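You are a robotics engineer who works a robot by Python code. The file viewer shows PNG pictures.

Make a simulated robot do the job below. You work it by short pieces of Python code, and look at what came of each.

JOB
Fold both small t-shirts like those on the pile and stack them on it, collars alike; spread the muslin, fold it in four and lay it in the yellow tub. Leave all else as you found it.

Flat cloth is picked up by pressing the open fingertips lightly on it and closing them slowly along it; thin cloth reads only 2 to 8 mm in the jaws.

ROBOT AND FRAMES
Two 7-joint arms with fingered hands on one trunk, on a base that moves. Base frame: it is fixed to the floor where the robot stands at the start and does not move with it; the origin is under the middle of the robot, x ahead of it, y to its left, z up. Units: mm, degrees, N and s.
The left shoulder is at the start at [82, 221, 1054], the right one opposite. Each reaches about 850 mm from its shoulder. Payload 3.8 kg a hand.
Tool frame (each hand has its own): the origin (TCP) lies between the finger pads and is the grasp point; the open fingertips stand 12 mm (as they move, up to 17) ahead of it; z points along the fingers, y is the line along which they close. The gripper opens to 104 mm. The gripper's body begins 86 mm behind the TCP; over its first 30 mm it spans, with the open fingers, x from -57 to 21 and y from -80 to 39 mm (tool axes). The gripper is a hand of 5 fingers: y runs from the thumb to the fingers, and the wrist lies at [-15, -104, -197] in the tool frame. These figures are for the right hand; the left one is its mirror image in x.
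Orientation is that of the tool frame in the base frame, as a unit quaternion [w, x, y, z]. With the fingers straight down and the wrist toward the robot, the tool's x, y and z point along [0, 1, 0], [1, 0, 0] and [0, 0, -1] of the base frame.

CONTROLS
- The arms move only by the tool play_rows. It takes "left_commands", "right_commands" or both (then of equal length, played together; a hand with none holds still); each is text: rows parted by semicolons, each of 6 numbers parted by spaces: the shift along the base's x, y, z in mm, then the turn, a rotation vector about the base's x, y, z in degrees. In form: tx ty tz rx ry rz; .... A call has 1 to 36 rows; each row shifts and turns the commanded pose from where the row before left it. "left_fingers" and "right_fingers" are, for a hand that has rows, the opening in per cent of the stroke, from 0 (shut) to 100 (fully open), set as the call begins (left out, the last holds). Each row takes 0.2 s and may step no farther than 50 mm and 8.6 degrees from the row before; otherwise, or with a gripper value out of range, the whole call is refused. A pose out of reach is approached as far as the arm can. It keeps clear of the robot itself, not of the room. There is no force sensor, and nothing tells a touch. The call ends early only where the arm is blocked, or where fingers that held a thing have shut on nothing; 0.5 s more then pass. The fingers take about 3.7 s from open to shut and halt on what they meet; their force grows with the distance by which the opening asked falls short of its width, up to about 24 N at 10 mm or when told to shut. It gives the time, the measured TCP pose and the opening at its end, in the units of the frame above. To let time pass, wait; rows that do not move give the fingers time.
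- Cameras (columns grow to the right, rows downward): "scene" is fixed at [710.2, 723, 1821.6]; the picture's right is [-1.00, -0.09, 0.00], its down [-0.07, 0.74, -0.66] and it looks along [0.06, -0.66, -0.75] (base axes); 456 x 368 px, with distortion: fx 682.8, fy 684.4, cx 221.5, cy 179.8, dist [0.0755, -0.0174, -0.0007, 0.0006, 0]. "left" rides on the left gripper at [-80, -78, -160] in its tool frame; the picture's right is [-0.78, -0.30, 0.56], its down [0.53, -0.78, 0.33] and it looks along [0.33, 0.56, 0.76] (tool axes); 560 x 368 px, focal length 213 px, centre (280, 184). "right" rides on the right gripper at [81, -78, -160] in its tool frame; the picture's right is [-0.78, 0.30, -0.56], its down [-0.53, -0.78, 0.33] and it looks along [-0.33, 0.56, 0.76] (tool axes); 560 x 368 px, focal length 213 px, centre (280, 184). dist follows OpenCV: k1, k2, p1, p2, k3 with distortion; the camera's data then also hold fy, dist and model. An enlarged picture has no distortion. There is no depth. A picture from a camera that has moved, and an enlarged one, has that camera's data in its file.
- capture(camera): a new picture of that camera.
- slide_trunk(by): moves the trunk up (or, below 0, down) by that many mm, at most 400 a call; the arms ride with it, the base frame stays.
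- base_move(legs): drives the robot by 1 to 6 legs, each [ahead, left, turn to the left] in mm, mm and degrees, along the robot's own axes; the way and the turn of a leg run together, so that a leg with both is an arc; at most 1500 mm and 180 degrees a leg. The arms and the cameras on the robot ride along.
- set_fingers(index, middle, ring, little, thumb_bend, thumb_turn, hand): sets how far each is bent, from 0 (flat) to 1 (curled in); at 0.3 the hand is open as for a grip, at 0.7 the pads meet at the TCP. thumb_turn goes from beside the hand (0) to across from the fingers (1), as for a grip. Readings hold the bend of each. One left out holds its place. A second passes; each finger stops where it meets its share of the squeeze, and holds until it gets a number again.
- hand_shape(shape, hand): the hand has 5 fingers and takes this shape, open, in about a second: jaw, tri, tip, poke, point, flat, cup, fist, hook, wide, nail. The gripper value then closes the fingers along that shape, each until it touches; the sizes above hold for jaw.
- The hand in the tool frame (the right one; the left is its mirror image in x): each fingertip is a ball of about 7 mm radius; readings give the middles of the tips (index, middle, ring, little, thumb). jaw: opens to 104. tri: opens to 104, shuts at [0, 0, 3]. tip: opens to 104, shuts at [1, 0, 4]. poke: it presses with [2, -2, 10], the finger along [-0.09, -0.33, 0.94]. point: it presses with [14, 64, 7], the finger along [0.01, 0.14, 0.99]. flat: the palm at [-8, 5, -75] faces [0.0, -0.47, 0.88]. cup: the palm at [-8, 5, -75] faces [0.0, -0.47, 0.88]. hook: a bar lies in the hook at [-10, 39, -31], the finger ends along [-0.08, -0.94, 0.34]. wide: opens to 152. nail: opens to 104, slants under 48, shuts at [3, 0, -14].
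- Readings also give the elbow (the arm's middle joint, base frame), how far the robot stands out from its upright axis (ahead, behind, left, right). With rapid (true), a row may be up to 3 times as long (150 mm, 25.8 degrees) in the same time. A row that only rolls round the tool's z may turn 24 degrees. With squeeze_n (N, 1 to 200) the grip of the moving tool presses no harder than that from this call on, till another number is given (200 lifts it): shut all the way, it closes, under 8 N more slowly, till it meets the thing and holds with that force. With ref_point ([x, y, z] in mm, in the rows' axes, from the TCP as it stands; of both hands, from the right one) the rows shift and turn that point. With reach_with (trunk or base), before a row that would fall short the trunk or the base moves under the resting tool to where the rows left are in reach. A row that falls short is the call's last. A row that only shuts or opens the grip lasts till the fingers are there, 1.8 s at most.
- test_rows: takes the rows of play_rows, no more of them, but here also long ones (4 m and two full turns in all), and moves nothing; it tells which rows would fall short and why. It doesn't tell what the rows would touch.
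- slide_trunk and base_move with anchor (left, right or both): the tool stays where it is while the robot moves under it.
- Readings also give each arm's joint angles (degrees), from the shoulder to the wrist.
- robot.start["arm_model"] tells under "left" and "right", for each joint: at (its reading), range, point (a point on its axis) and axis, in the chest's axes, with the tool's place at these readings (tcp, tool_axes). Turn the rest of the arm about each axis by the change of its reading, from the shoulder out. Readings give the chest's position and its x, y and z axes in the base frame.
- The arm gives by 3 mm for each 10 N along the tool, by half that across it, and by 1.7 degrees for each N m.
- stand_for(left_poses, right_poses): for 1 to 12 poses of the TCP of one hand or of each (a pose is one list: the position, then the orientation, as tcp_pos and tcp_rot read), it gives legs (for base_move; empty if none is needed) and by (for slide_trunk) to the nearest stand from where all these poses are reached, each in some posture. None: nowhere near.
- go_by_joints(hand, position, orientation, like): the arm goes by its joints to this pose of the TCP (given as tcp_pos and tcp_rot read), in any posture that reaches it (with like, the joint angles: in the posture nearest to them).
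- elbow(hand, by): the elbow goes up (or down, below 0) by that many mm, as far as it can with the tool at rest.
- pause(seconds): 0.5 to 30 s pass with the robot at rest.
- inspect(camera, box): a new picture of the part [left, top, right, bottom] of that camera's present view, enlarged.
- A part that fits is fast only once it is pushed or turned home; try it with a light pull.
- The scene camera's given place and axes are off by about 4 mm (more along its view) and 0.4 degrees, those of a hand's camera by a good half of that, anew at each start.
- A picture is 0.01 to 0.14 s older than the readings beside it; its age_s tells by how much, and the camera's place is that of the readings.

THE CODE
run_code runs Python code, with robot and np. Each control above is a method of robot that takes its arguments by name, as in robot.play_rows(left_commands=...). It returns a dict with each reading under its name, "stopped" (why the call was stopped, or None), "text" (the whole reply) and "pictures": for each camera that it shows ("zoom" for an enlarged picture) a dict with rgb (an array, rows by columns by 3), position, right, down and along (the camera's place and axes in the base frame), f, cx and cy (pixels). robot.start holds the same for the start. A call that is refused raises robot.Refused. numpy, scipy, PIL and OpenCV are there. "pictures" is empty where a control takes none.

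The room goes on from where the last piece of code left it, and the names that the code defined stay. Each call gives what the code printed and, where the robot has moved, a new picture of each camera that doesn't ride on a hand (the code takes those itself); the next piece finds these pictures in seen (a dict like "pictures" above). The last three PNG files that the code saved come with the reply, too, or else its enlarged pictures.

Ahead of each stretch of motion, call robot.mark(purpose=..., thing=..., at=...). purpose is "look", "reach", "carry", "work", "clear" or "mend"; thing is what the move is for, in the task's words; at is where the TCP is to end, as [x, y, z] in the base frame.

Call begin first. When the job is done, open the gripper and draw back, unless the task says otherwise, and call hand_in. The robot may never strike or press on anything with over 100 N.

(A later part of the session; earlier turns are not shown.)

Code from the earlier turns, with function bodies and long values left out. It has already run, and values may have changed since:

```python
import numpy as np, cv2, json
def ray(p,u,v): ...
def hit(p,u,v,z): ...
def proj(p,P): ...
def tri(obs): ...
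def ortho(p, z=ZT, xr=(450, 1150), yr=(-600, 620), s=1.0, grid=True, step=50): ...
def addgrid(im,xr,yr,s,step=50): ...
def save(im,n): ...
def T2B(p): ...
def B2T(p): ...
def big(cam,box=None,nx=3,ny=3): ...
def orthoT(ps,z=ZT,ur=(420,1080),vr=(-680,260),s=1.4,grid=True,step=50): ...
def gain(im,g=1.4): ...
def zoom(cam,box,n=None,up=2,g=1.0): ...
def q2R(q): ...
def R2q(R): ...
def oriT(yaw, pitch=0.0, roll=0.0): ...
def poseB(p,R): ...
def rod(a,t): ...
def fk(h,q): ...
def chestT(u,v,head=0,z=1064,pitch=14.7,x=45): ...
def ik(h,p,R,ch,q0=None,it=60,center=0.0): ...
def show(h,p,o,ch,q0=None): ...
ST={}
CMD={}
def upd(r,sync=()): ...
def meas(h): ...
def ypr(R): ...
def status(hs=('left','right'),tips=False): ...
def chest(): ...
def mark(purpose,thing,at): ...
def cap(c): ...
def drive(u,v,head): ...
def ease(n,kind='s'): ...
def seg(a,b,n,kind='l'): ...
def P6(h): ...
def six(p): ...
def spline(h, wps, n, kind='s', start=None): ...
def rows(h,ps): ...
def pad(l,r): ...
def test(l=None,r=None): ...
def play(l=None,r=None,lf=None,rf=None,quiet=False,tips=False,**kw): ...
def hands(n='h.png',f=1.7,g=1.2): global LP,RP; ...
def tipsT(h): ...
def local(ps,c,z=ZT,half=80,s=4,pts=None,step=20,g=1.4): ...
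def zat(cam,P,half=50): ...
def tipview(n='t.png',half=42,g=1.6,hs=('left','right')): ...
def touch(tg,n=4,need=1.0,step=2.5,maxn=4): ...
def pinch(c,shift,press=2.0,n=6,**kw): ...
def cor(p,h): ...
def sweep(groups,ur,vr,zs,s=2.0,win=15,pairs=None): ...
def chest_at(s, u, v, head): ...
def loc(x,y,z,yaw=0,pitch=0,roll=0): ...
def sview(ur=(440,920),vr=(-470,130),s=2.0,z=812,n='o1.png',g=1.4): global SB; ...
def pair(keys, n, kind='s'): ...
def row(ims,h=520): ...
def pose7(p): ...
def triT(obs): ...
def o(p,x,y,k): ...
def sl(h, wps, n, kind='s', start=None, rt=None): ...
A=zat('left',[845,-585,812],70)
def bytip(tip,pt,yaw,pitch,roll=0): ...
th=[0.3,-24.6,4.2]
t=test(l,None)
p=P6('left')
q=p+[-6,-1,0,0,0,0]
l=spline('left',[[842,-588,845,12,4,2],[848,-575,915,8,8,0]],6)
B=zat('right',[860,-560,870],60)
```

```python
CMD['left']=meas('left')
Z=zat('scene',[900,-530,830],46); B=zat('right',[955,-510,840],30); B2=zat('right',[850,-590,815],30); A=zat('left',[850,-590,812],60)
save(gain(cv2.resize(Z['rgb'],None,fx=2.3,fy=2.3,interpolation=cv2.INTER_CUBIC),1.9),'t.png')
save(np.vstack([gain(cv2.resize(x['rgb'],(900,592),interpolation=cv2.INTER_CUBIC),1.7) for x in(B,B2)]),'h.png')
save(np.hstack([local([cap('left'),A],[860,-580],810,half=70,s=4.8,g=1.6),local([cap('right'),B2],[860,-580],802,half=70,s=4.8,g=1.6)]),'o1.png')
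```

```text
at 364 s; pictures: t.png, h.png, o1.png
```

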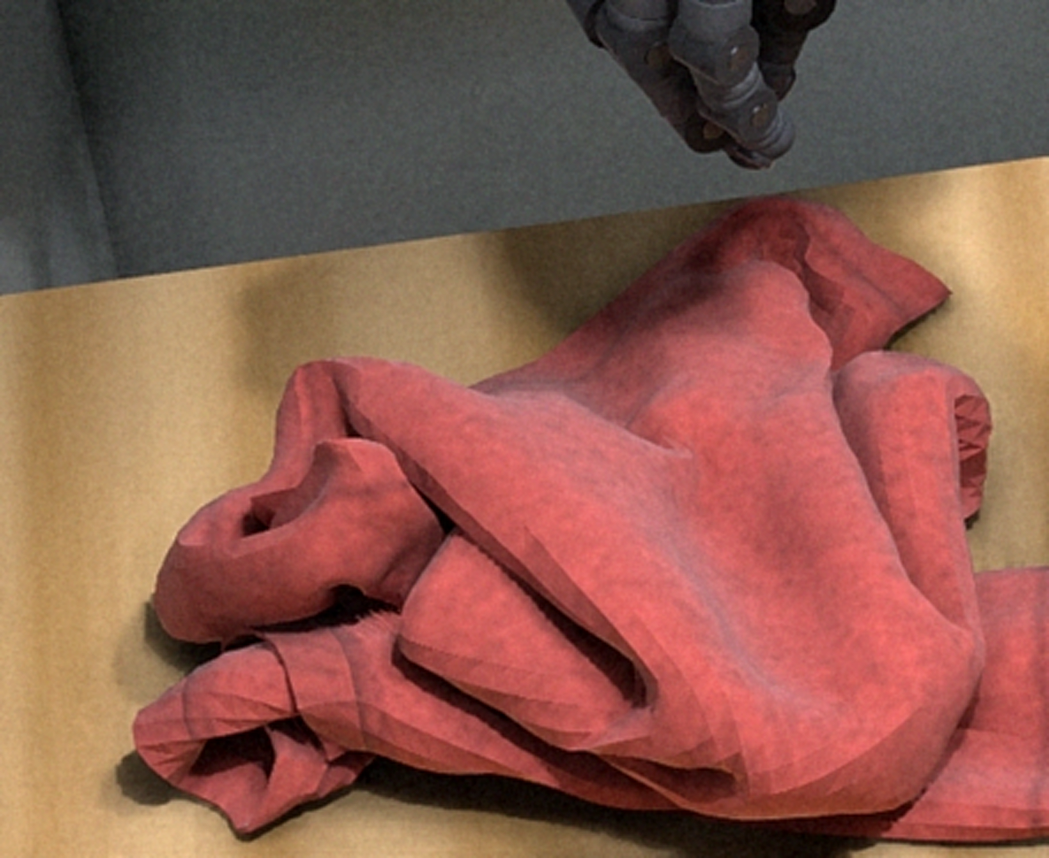

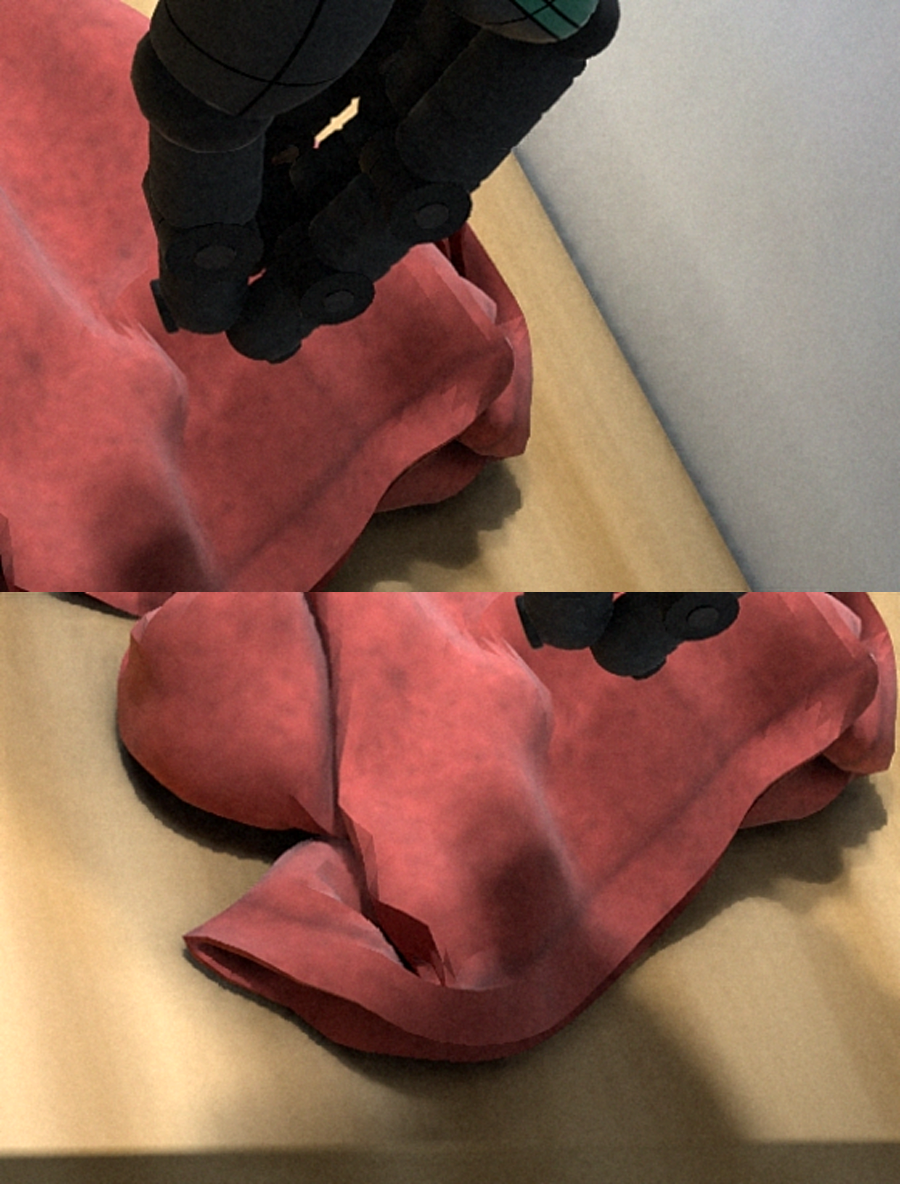

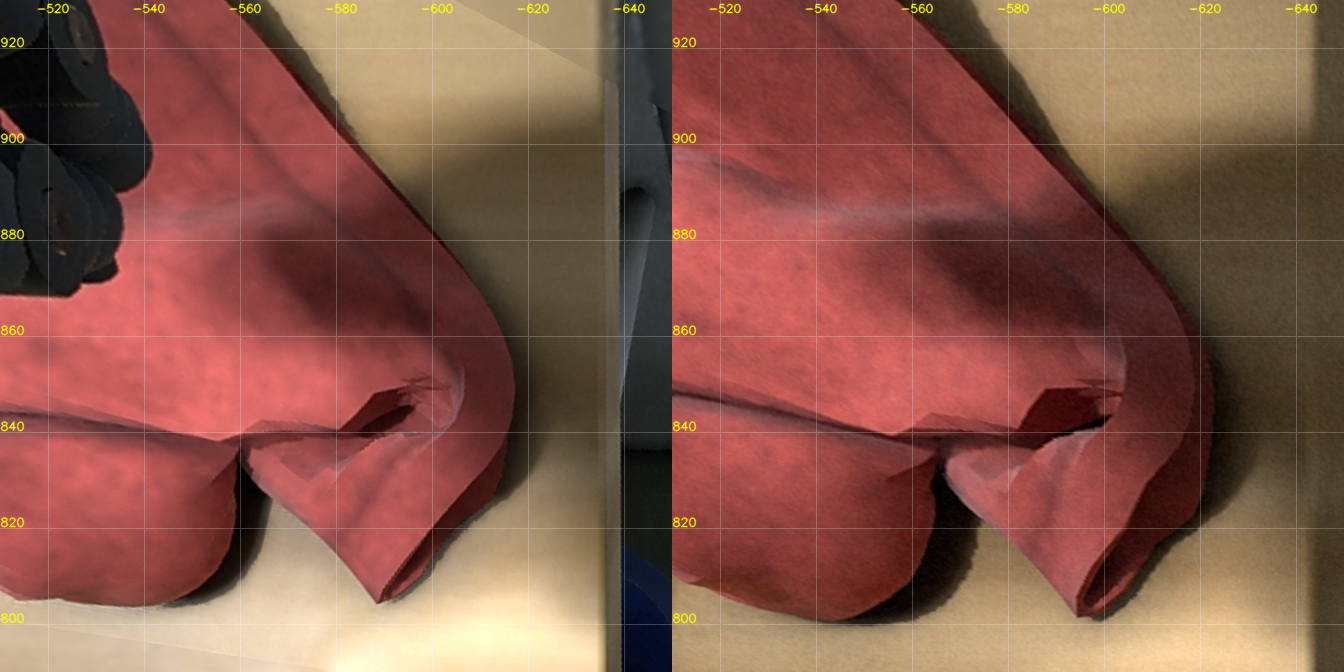

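```python
mark('mend','red t-shirt: take the fold at the hem with a deep bite',[860,-575,820])
l=spline('left',[[858,-576,885,8,4,0],[860,-575,850,8,3,0]],5); play([P6('left')]*1+l,None,lf=55,quiet=True)
c=touch(dict(left=[860,-575,819,8,3,0]),n=4,need=1.5,step=2.5,maxn=2); status(['left'],tips=True)
tipview('t.png',70,hs=('left',))
B=zat('right',[860,-580,820],36); save(gain(cv2.resize(B['rgb'],(1000,657),interpolation=cv2.INTER_CUBIC),2),'o1.png')
```

```text
touch {'left': (np.float64(819.0), np.float64(0.9))} None
touch {'left': (np.float64(816.5), np.float64(2.9))} None
t 368.5 stopped None base [ 230. -515.] 0.2 chest [ 242. -514. 1147.] [-219.0, 237.0]
  left [ 859.9 -575.7  819.4] [8. 3. 0.] dev [-0.1 -0.7  2.9] w 58.0 q [ 76.   3. -80.  64.  28. -74.  74.] elb [ 556. -308. 1035.]
    tips [[-6.6, 36.5, 5.1], [10.7, 36.3, 4.1], [28.1, 36.4, 0.2], [43.1, 38.4, -11.9], [1.7, -37.0, 2.8]] [0.47, 0.48, 0.48, 0.48, 0.48, 1.0]
at 368 s; pictures: scene, t.png, o1.png
```

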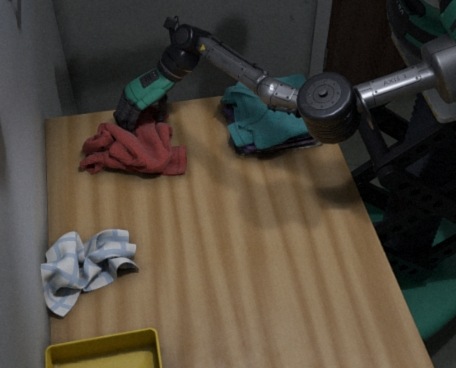

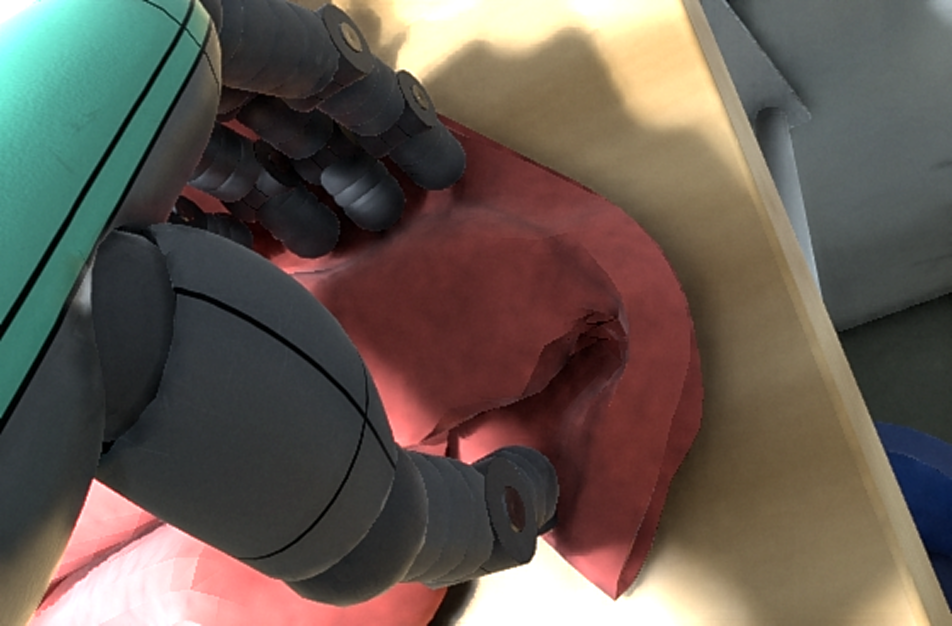

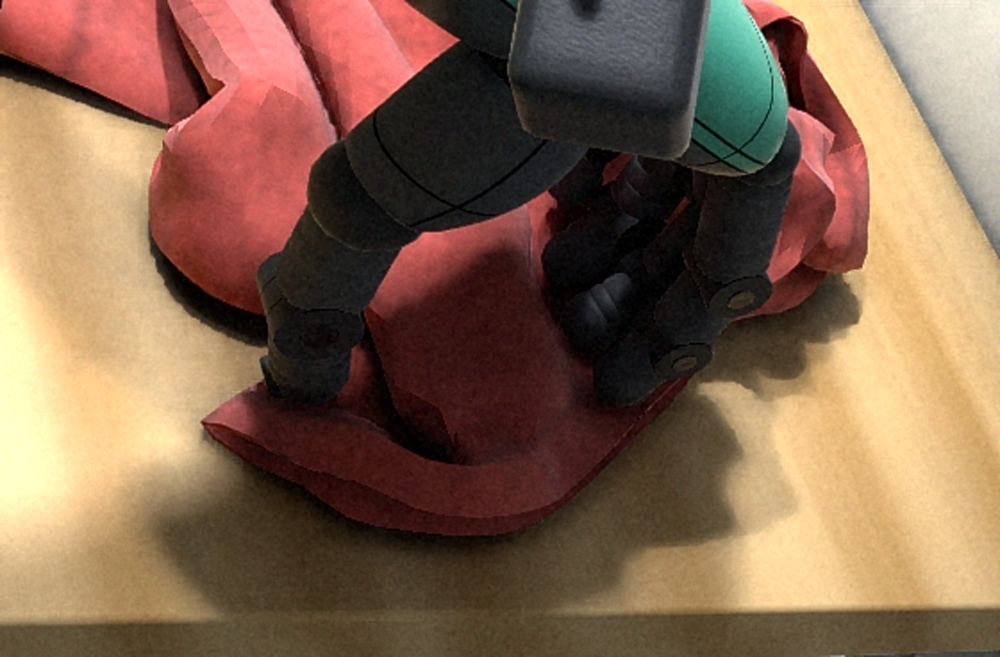

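```python
mark('work','red t-shirt: lift by the hem to let it hang',[800,-420,1300])
p=c['left'].copy(); p[2]-=1.0; q=p+[0,0,2,0,0,0]
play(seg(p,q,10)+[q]*2,None,lf=0,tips=True,squeeze_n=20)
l=spline('left',[[860,-573,845,8,4,0],[860,-560,915,4,8,0]],7); play(l,None,tips=True)
tipview('t.png',90,hs=('left',))
B=zat('right',[860,-560,870],60); save(gain(cv2.resize(B['rgb'],(1000,657),interpolation=cv2.INTER_CUBIC),1.8),'o1.png')
```

```text
t 371.1 stopped None base [ 230. -515.] 0.2 chest [ 243. -514. 1147.] [-219.0, 237.0]
  left [ 859.8 -575.4  821. ] [8.  3.1 0.3] dev [-0.2 -0.4  0.6] w 0.0 q [ 76.   3. -80.  64.  28. -74.  74.] elb [ 556. -308. 1036.]
    tips [[-8.1, 4.1, 5.2], [11.1, 2.9, 4.7], [27.4, -0.4, 0.6], [42.6, 2.1, -11.1], [-0.5, -12.7, 3.4]] [0.69, 0.7, 0.71, 0.72, 0.69, 1.0]
t 373.1 stopped None base [ 230. -515.] 0.2 chest [ 243. -514. 1147.] [-219.0, 237.0]
  left [ 860.5 -559.3  914.5] [ 4.   8.  -0.2] dev [ 0.5  0.7 -0.5] w 0.0 q [ 83.  11. -78.  78.  31. -80.  71.] elb [ 566. -267. 1071.]
    tips [[-13.8, 2.9, 4.6], [7.1, 3.7, 5.4], [27.4, -0.4, 0.6], [43.1, 1.5, -12.4], [-3.0, -12.9, 2.6]] [0.68, 0.7, 0.71, 0.72, 0.68, 1.0]
at 373 s; pictures: scene, t.png, o1.png
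```

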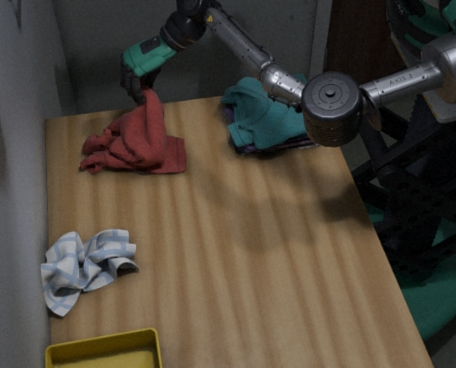

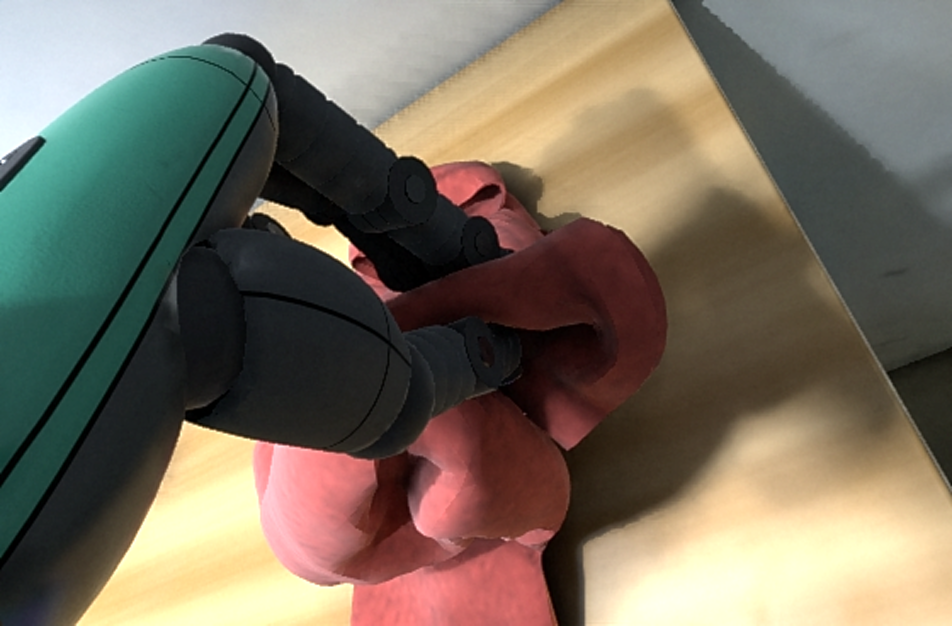

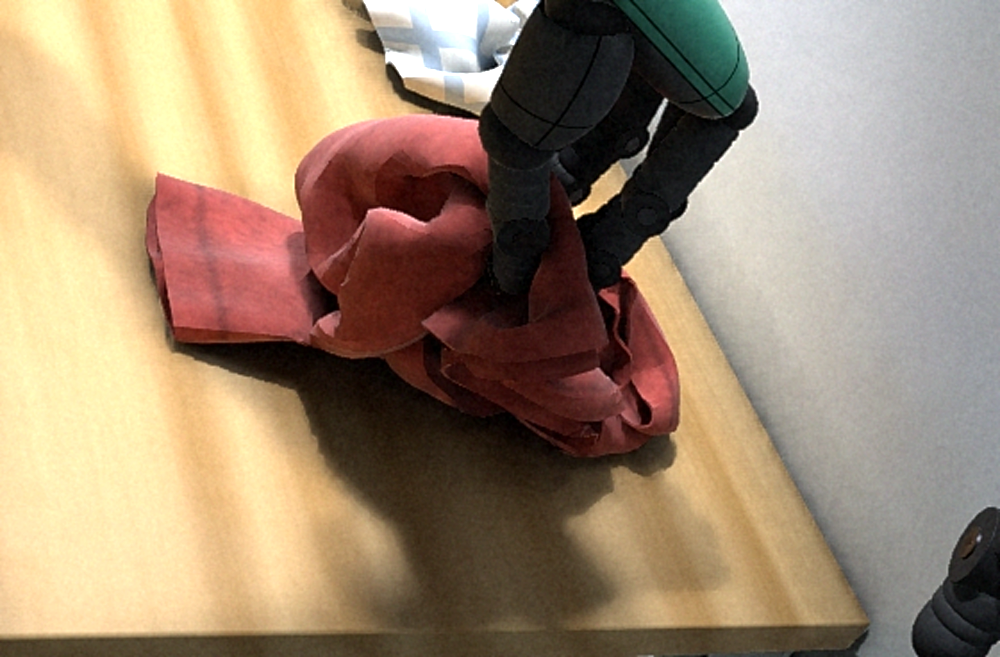

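```python
l=spline('left',[[855,-530,1040,-10,15,0],[830,-490,1190,-28,25,0],[795,-455,1310,-42,35,0]],20)
t=test(l,None)
if t['text'].startswith('every'):
    play(l,None,tips=True); hands()
```

```text
left 20 max step 26.0 mm 3.4 deg
every row is in reach
left fingertips at the last pose, as now bent (base frame): [[887.0, -235.0, 1308.0], [898.0, -218.0, 1307.0], [902.0, -196.0, 1309.0], [902.0, -180.0, 1320.0], [880.0, -220.0, 1299.0]]
t 377.7 stopped None base [ 230. -515.] 0.2 chest [ 242. -514. 1148.] [-219.0, 237.0]
  left [ 794.9 -454.6 1310.7] [-41.9  35.1   0. ] dev [-0.1  0.4  0.7] w 0.0 q [101.  38. -45.  95.  78. -66.  15.] elb [ 523. -128. 1173.]
    tips [[-13.8, 2.9, 4.6], [8.0, 3.1, 6.0], [27.4, -0.4, 0.6], [43.1, 1.5, -12.4], [-4.0, -13.5, 4.4]] [0.67, 0.7, 0.71, 0.72, 0.68, 0.99]
at 379 s; pictures: scene, h.png
```

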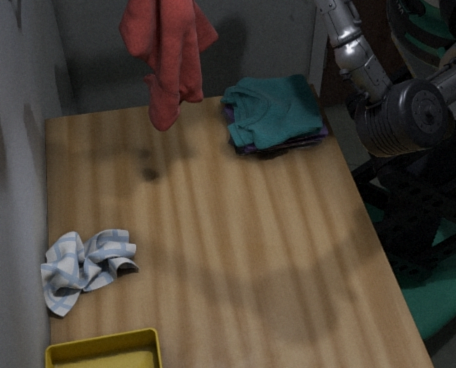

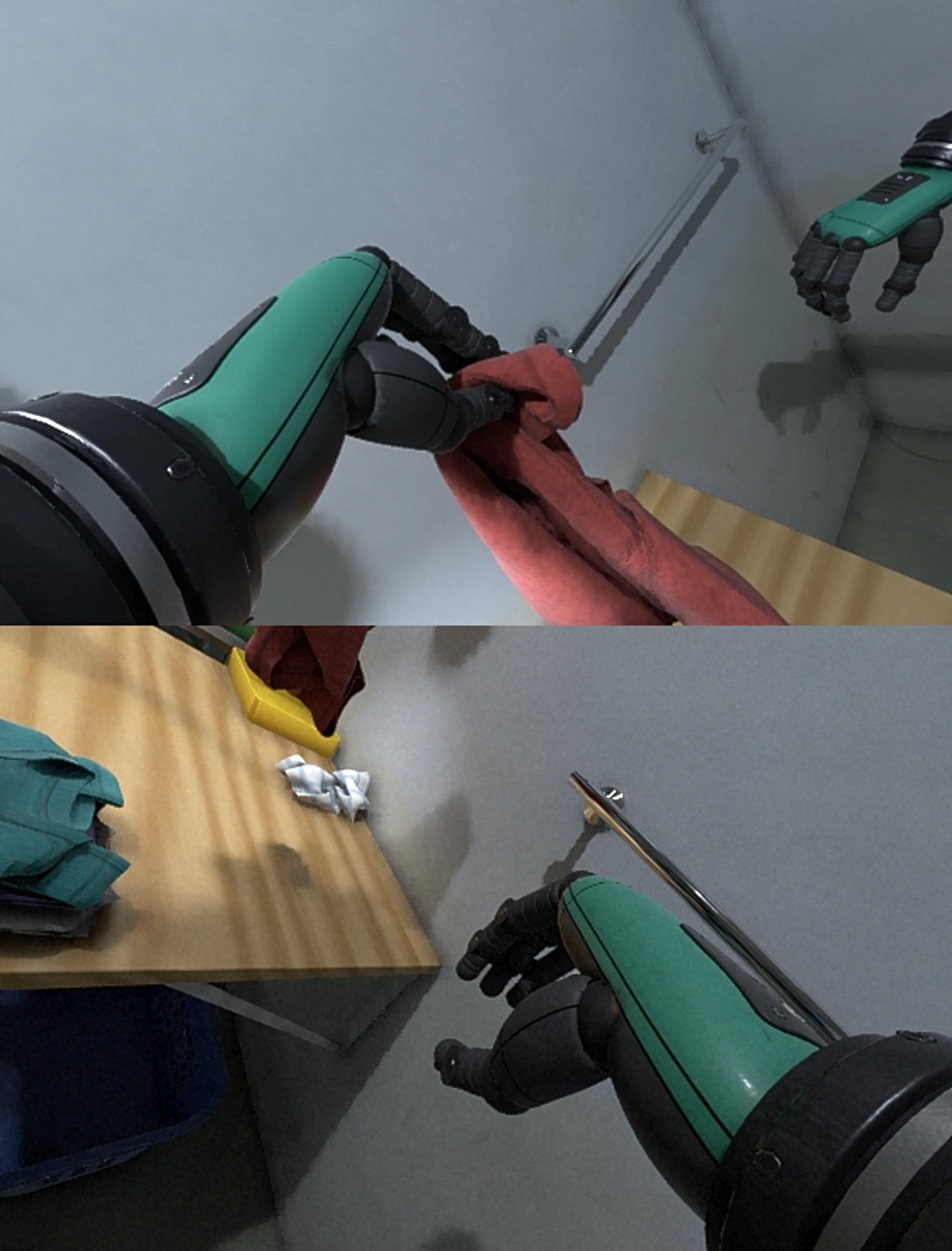

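```python
mark('carry','red t-shirt to the free middle of the table',[695,-150,1310])
upd(robot.base_move(legs=[drive(135,-210,0)]),('left','right')); status()
ch=chest()
for hd in(30,45,60):
    for roll in(50,70,90):
        show('right',[600,-330,1130],(hd-90,0,roll),ch,ST['right_joint angles'])
Z=zat('scene',[700,-150,1100],110); save(gain(cv2.resize(Z['rgb'],None,fx=2.3,fy=2.3,interpolation=cv2.INTER_CUBIC),1.9),'t.png'); hands()
```

```text
t 382.1 stopped None base [ 138. -213.] -0.8 chest [ 150. -212. 1148.] [-221.0, 236.0]
  left [ 704.2 -161.  1309.8] [-42.6  35.1  -0.1] dev [0. 0. 0.] w 0.0 q [101.  38. -45.  95.  78. -66.  15.] elb [ 437.  168. 1173.]
  right [ 692.5 -524.7 1009.7] [49.1 24.9 -0. ] dev [0. 0. 0.] w 30.8 q [ 44.  69. -22.  94. 114. -57. -45.] elb [ 270. -705. 1065.]
right [600, -330, 1130] (-60, 0, 50) err 0 marg 4 [ 114.   51.  -82.  140.   53. -105.  156.] [ 380. -645. 1203.]
right [600, -330, 1130] (-60, 0, 70) err 107 marg 0 [  3. 147.   2. 144. 164.  41.  69.] [ 235. -593. 1384.]
right [600, -330, 1130] (-60, 0, 90) err 30 marg 0 [ 15.   8. -33. 144. 133.  70. -58.] [ 242. -457.  855.]
right [600, -330, 1130] (-45, 0, 50) err 0 marg 1 [ 85.  57. -52. 143.  47. -97. 132.] [ 360. -669. 1117.]
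right [600, -330, 1130] (-45, 0, 70) err 102 marg 0 [ 12. 147.   6. 144. 164.  32.  70.] [ 195. -590. 1391.]
right [600, -330, 1130] (-45, 0, 90) err 42 marg 0 [ 50.  66. -53. 144. 163.  59.  -8.] [ 287. -693. 1049.]
right [600, -330, 1130] (-30, 0, 50) err 0 marg 3 [ 68.  62. -35. 141.  55. -81. 113.] [ 325. -686. 1086.]
right [600, -330, 1130] (-30, 0, 70) err 14 marg 0 [ 34.  57. -11. 144.  44. -64. 114.] [ 279. -678. 1008.]
right [600, -330, 1130] (-30, 0, 90) err 19 marg 0 [ 115.   85. -114.  144.  163.   33.   12.] [ 237. -723. 1146.]
at 385 s; pictures: scene, t.png, h.png
```

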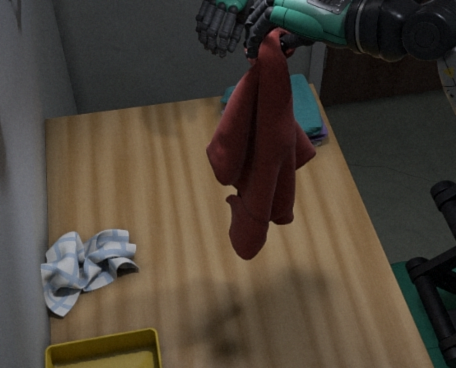

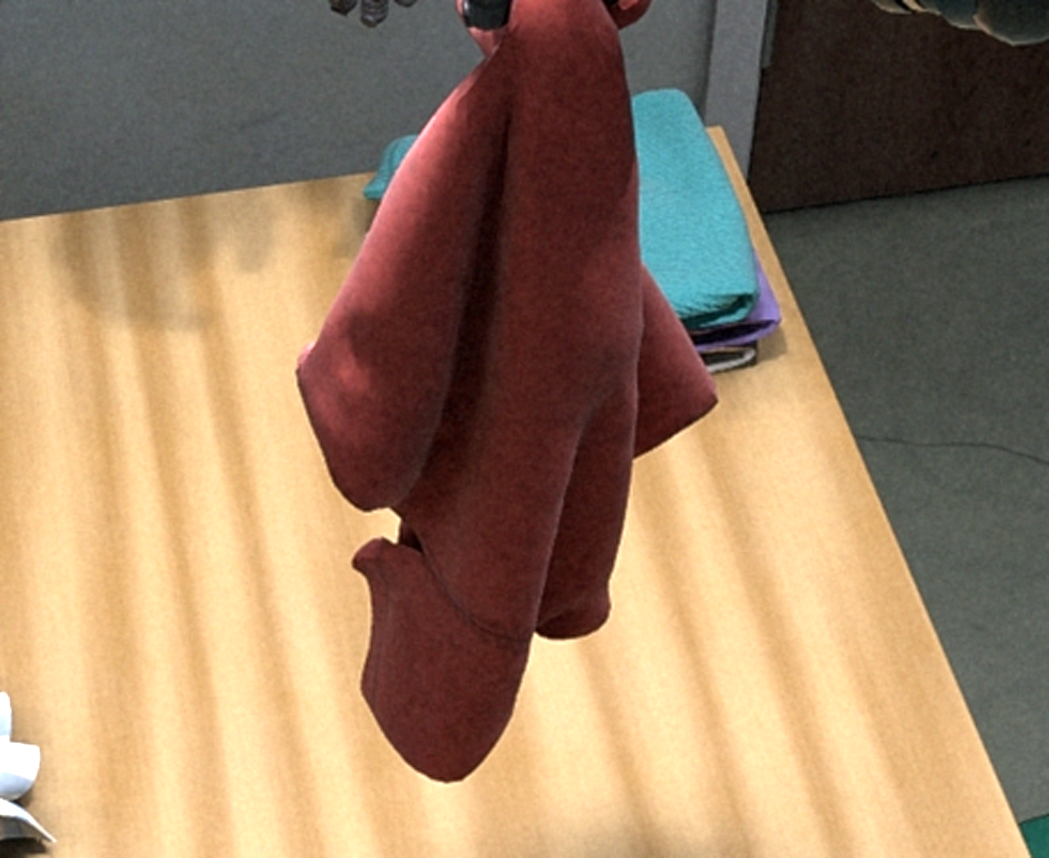

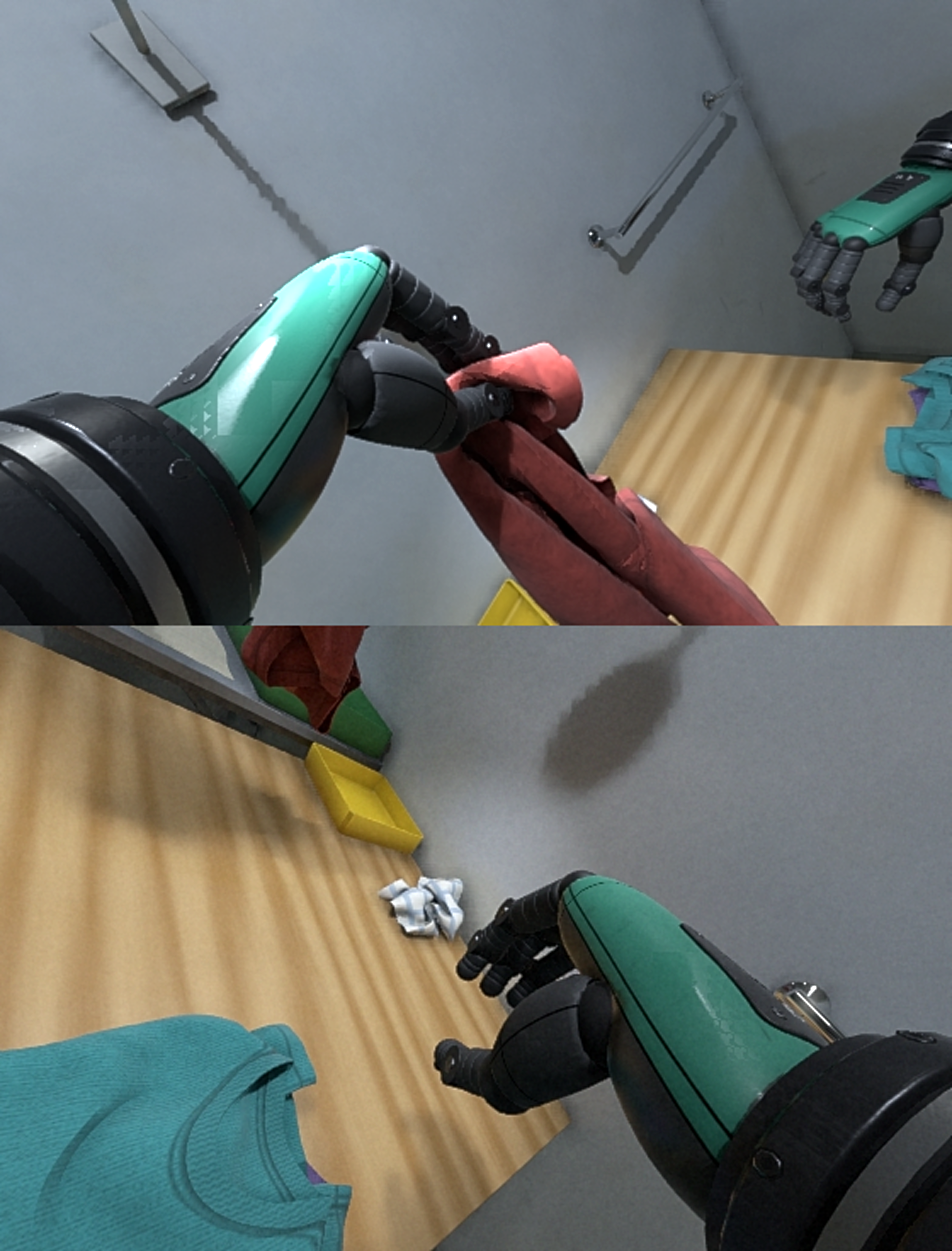

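```python
def view(h,p,pts):
    p=six(p); R=oriT(*p[3:]); s=1 if h=='right' else -1
    cam=p[:3]+R@np.array([81*s,-78,-160]); ri=R@np.array([-.78,.30*s,-.56*s]); dn=R@np.array([-.53*s,-.78,.33]); al=R@np.array([-.33*s,.56,.76])
    d=np.array(pts,float)-cam; return cam.round(),np.c_[280+213*(d@ri)/(d@al),184+213*(d@dn)/(d@al)].round()
pts=[[704,-161,1300],[760,-170,1130],[720,-150,900]]
for p in([740,-390,1130,40,50,30],[750,-380,1120,30,35,35],[760,-370,1120,20,30,45],[770,-370,1110,45,40,20]):
    print(p,view('right',p,pts)); show('right',p[:3],p[3:],ch,ST['right_joint angles'])
```

```text
[740, -390, 1130, 40, 50, 30] (array([ 603., -518., 1185.]), array([[192.,  51.],
       [202., 170.],
       [142., 290.]]))
right [740, -390, 1130] [40, 50, 30] err 0 marg 45 [ 56.  40. -17.  82. 119. -60. -37.] [ 370. -619. 1009.]
[750, -380, 1120, 30, 35, 35] (array([ 619., -485., 1221.]), array([[134.,  -5.],
       [185., 149.],
       [154., 271.]]))
right [750, -380, 1120] [30, 35, 35] err 0 marg 54 [ 63.  46. -29.  85. 110. -56. -15.] [ 373. -636. 1041.]
[760, -370, 1120, 20, 30, 45] (array([ 636., -475., 1229.]), array([[ 73.,   9.],
       [170., 166.],
       [166., 292.]]))
right [760, -370, 1120] [20, 30, 45] err 0 marg 56 [ 64.  45. -31.  85. 108. -52.  -4.] [ 375. -634. 1042.]
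[770, -370, 1110, 45, 40, 20] (array([ 632., -478., 1196.]), array([[184., -36.],
       [194., 130.],
       [128., 251.]]))
right [770, -370, 1110] [45, 40, 20] err 0 marg 54 [ 67.  40. -29.  77. 110. -60. -33.] [ 395. -614. 1042.]
at 385 s; pictures: none, as the robot has not moved
```

```python
mark('reach','red t-shirt: the other hem corner',[745,-370,1125])
r=sl('right',[[745,-370,1130,22,42,38]],11)
t=test(None,r)
if t['text'].startswith('every'):
    play(None,r,rf=50); hands()
    B=zat('right',[730,-160,1120],150); save(gain(cv2.resize(B['rgb'],None,fx=2.3,fy=2.3,interpolation=cv2.INTER_CUBIC),2.2),'t.png')
```

```text
right 11 max step 23.0 mm 4.1 deg
every row is in reach
right fingertips at the last pose, as now bent (base frame): [[827.0, -138.0, 1146.0], [841.0, -144.0, 1138.0], [854.0, -154.0, 1132.0], [866.0, -168.0, 1134.0], [804.0, -162.0, 1112.0]]
t 388.5 stopped None base [ 139. -213.] -0.8 chest [ 150. -213. 1148.] [-221.0, 236.0]
  right [ 745.6 -370.9 1129.6] [22.3 41.8 38. ] dev [ 0.6 -0.9 -0.4] w 49.8 q [ 57.  50. -29.  94. 111. -41. -13.] elb [ 348. -653. 1033.]
at 389 s; pictures: scene, h.png, t.png
```

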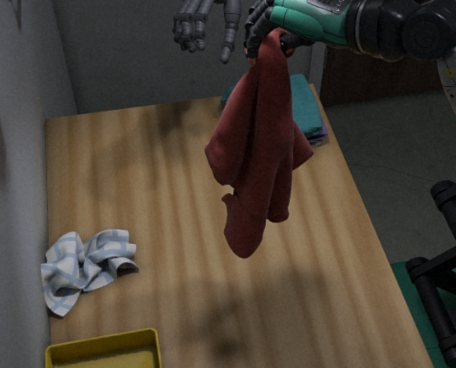

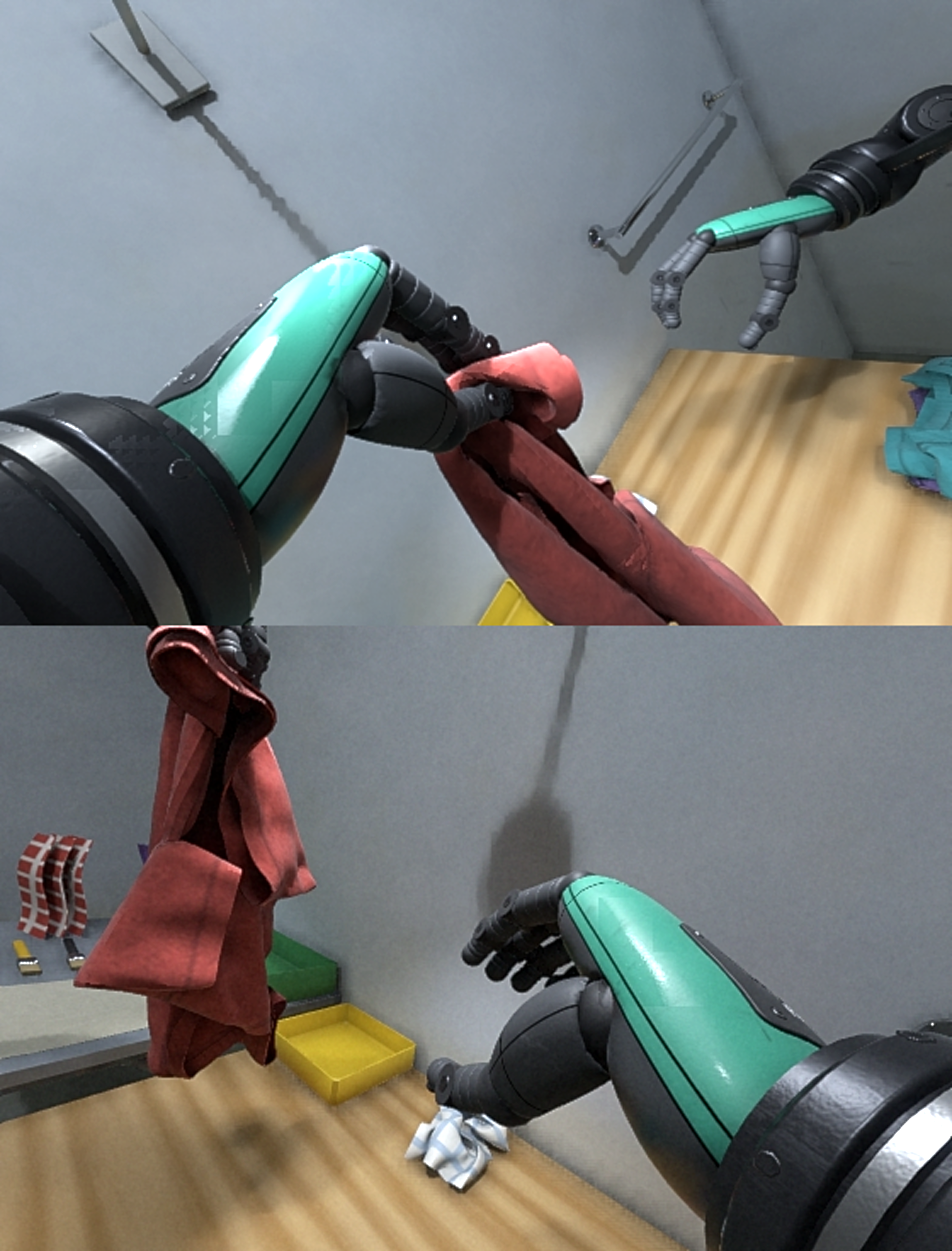

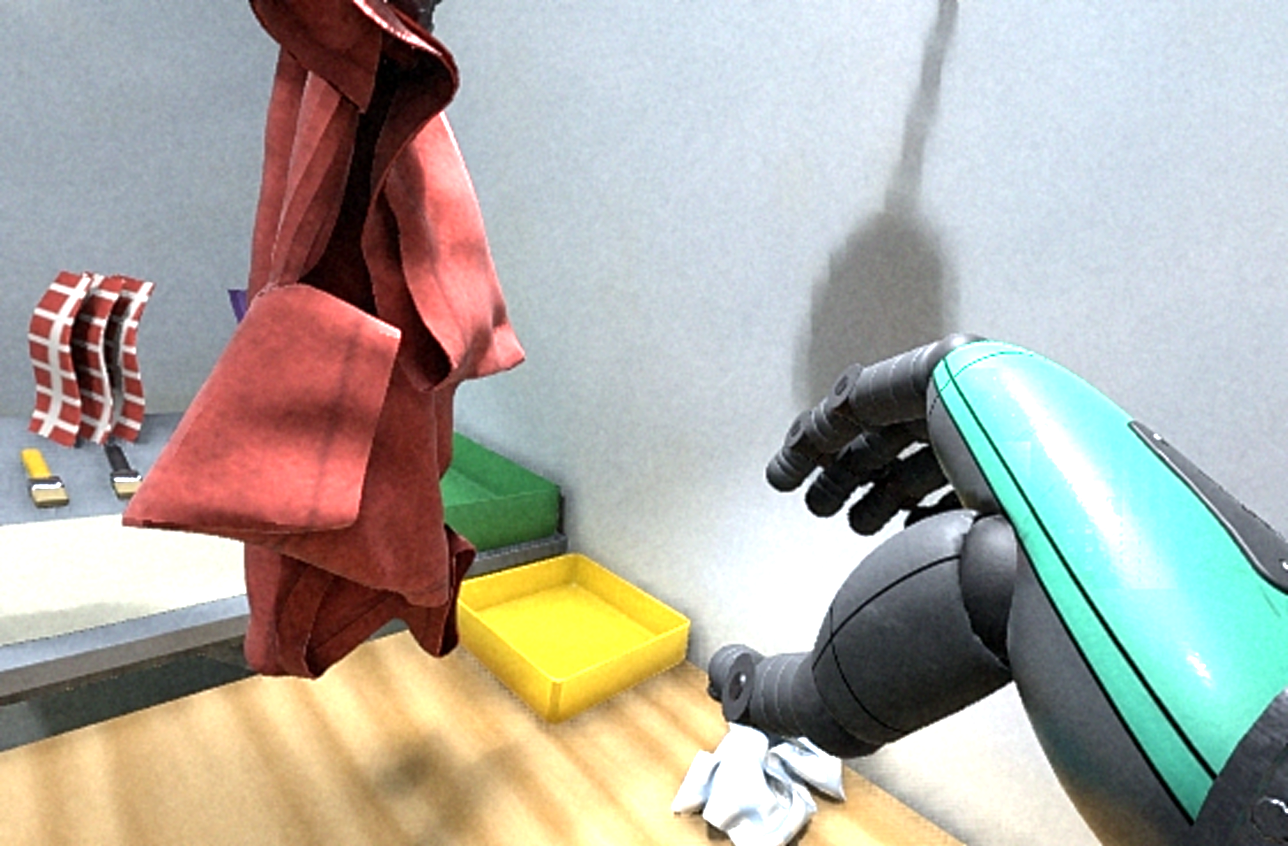

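```python
B=robot.inspect(camera='right',box=[90,60,250,200])['pictures']['zoom']; Z=robot.inspect(camera='scene',box=[185,110,265,200])['pictures']['zoom']
print(B['rgb'].shape,Z['rgb'].shape)
save(gain(cv2.resize(B['rgb'],None,fx=2,fy=2,interpolation=cv2.INTER_CUBIC),1.8),'t.png'); save(gain(cv2.resize(Z['rgb'],None,fx=2,fy=2,interpolation=cv2.INTER_CUBIC),2.2),'o1.png')
```

```text
(368, 560, 3) (373, 456, 3)
at 389 s; pictures: t.png, o1.png
```

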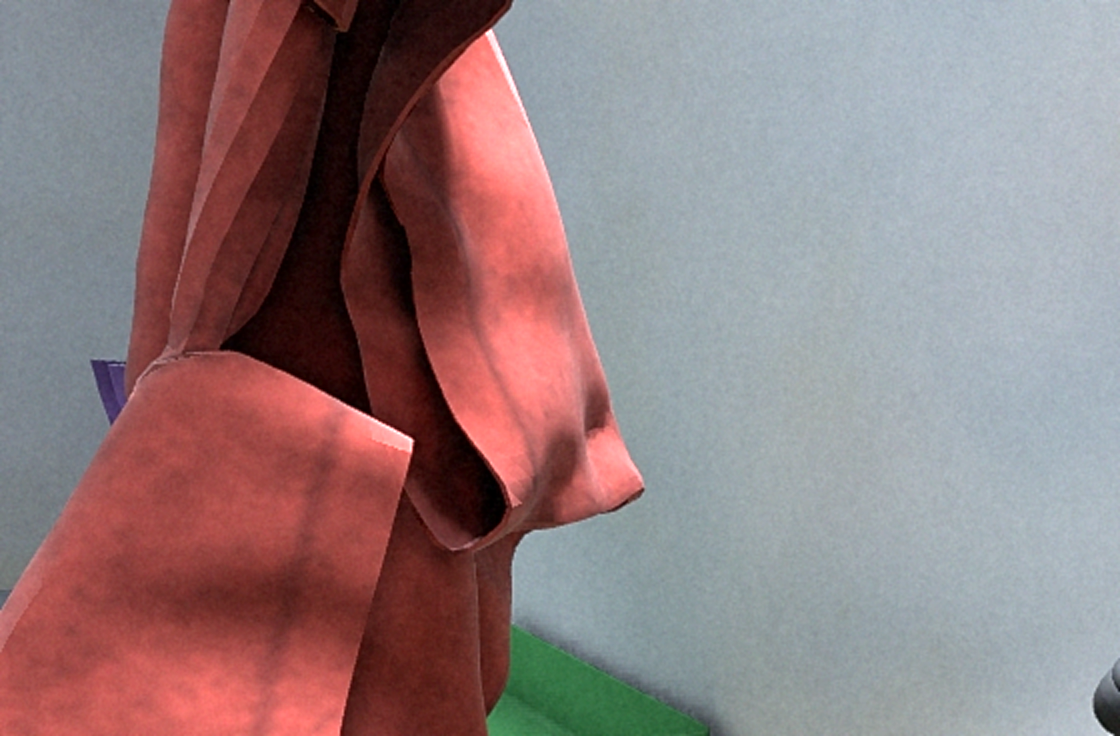

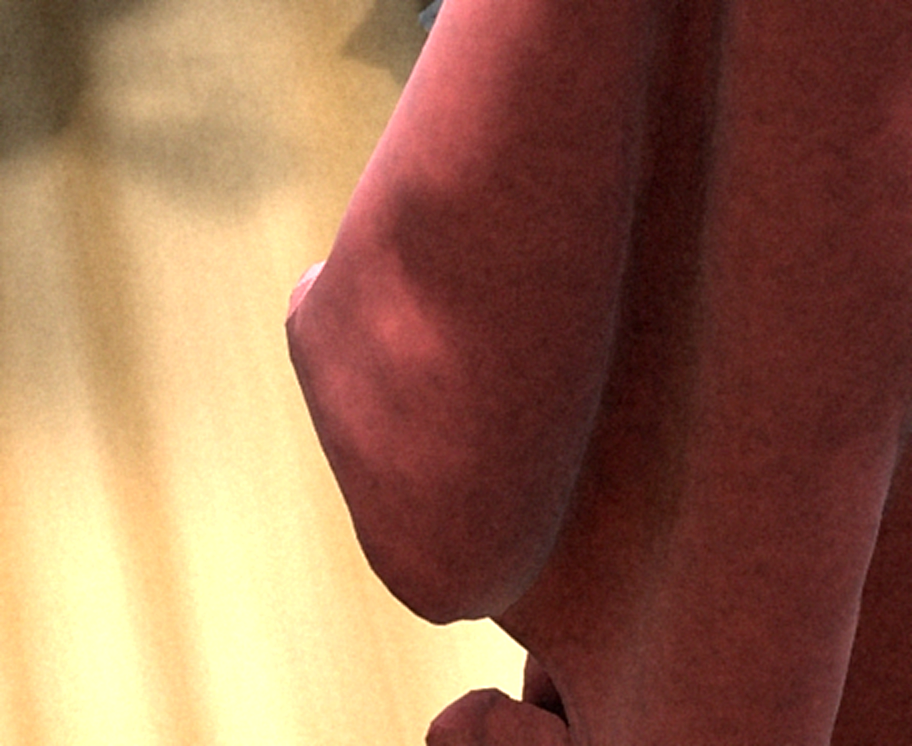

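```python
print('bump',triT([o(B,643,488,2),o(Z,288,325,2)]))
A=robot.inspect(camera='left',box=[320,245,420,345])['pictures']['zoom']
im=gain(cv2.resize(A['rgb'],None,fx=2,fy=2,interpolation=cv2.INTER_CUBIC),1.8).copy()
def epi(p,x,y,q,im,k,ds,col=(0,255,0)):
    o_,d=ray(p,x,y)
    for s in ds:
        X=o_+d*s; uv,_=proj(q,X); c_=(int(uv[0]*k),int(uv[1]*k)); cv2.circle(im,c_,3,col,-1); cv2.putText(im,str(s),(c_[0]+4,c_[1]-4),0,.45,col,1)
        print(s,B2T(X).round(),end='; ')
    print()
epi(B,460/2,548/2,A,im,2,range(330,431,10)); epi(B,643/2,488/2,A,im,2,range(370,451,20),(255,255,0))
save(im,'t.png')
```

```text
bump (array([ 787.2, -143.3, 1150.8]), [1.9, 1.9])
330 [ 724. -173. 1140.]; 340 [ 728. -164. 1138.]; 350 [ 732. -155. 1136.]; 360 [ 736. -146. 1134.]; 370 [ 740. -137. 1132.]; 380 [ 744. -128. 1130.]; 390 [ 748. -119. 1127.]; 400 [ 751. -110. 1125.]; 410 [ 755. -101. 1123.]; 420 [ 759.  -92. 1121.]; 430 [ 763.  -83. 1119.]; 
370 [ 783. -155. 1153.]; 390 [ 793. -138. 1150.]; 410 [ 803. -120. 1147.]; 430 [ 813. -103. 1144.]; 450 [ 823.  -86. 1141.];
at 389 s; pictures: t.png
```

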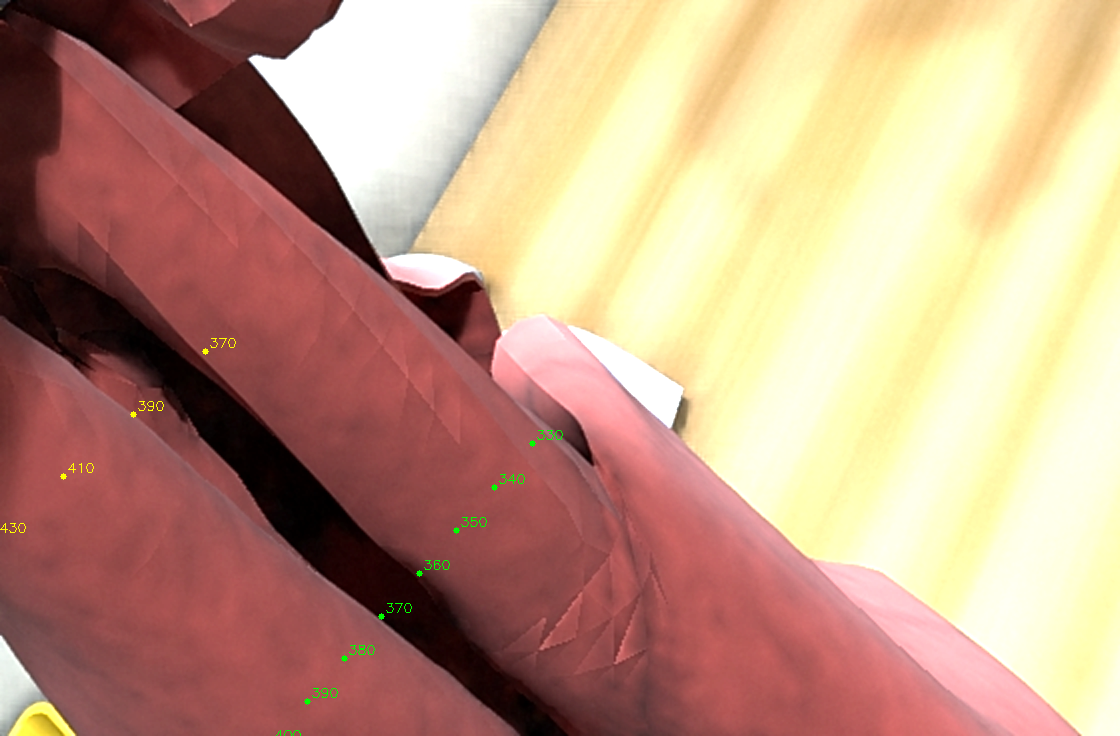

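```python
for b,a in(((510,502),(482,278)),((505,525),(498,335)),((470,440),(440,292)),((412,442),(545,316))):
    print(b,a,triT([o(B,*b,2),o(A,*a,2)]))
```

```text
(510, 502) (482, 278) (array([ 730.9, -188.6, 1156.6]), [2.9, 2.9])
(505, 525) (498, 335) (array([ 731. , -183.8, 1148.9]), [1.3, 1.3])
(470, 440) (440, 292) (array([ 725.4, -179.3, 1169.9]), [3.0, 3.0])
(412, 442) (545, 316) (array([ 709.7, -184.4, 1168.4]), [1.5, 1.5])
at 389 s; pictures: none, as the robot has not moved
```

```python
Z=robot.inspect(camera='scene',box=[235,5,315,75])['pictures']['zoom']; A=zat('left',[704,-161,1290],60); B2=robot.inspect(camera='right',box=[60,0,210,100])['pictures']['zoom']
save(np.vstack([gain(cv2.resize(x['rgb'],(900,int(900*x['rgb'].shape[0]/x['rgb'].shape[1])),interpolation=cv2.INTER_CUBIC),g) for x,g in((Z,2.4),(A,1.8),(B2,2))]),'t.png')
```

```text
at 389 s; pictures: t.png
```

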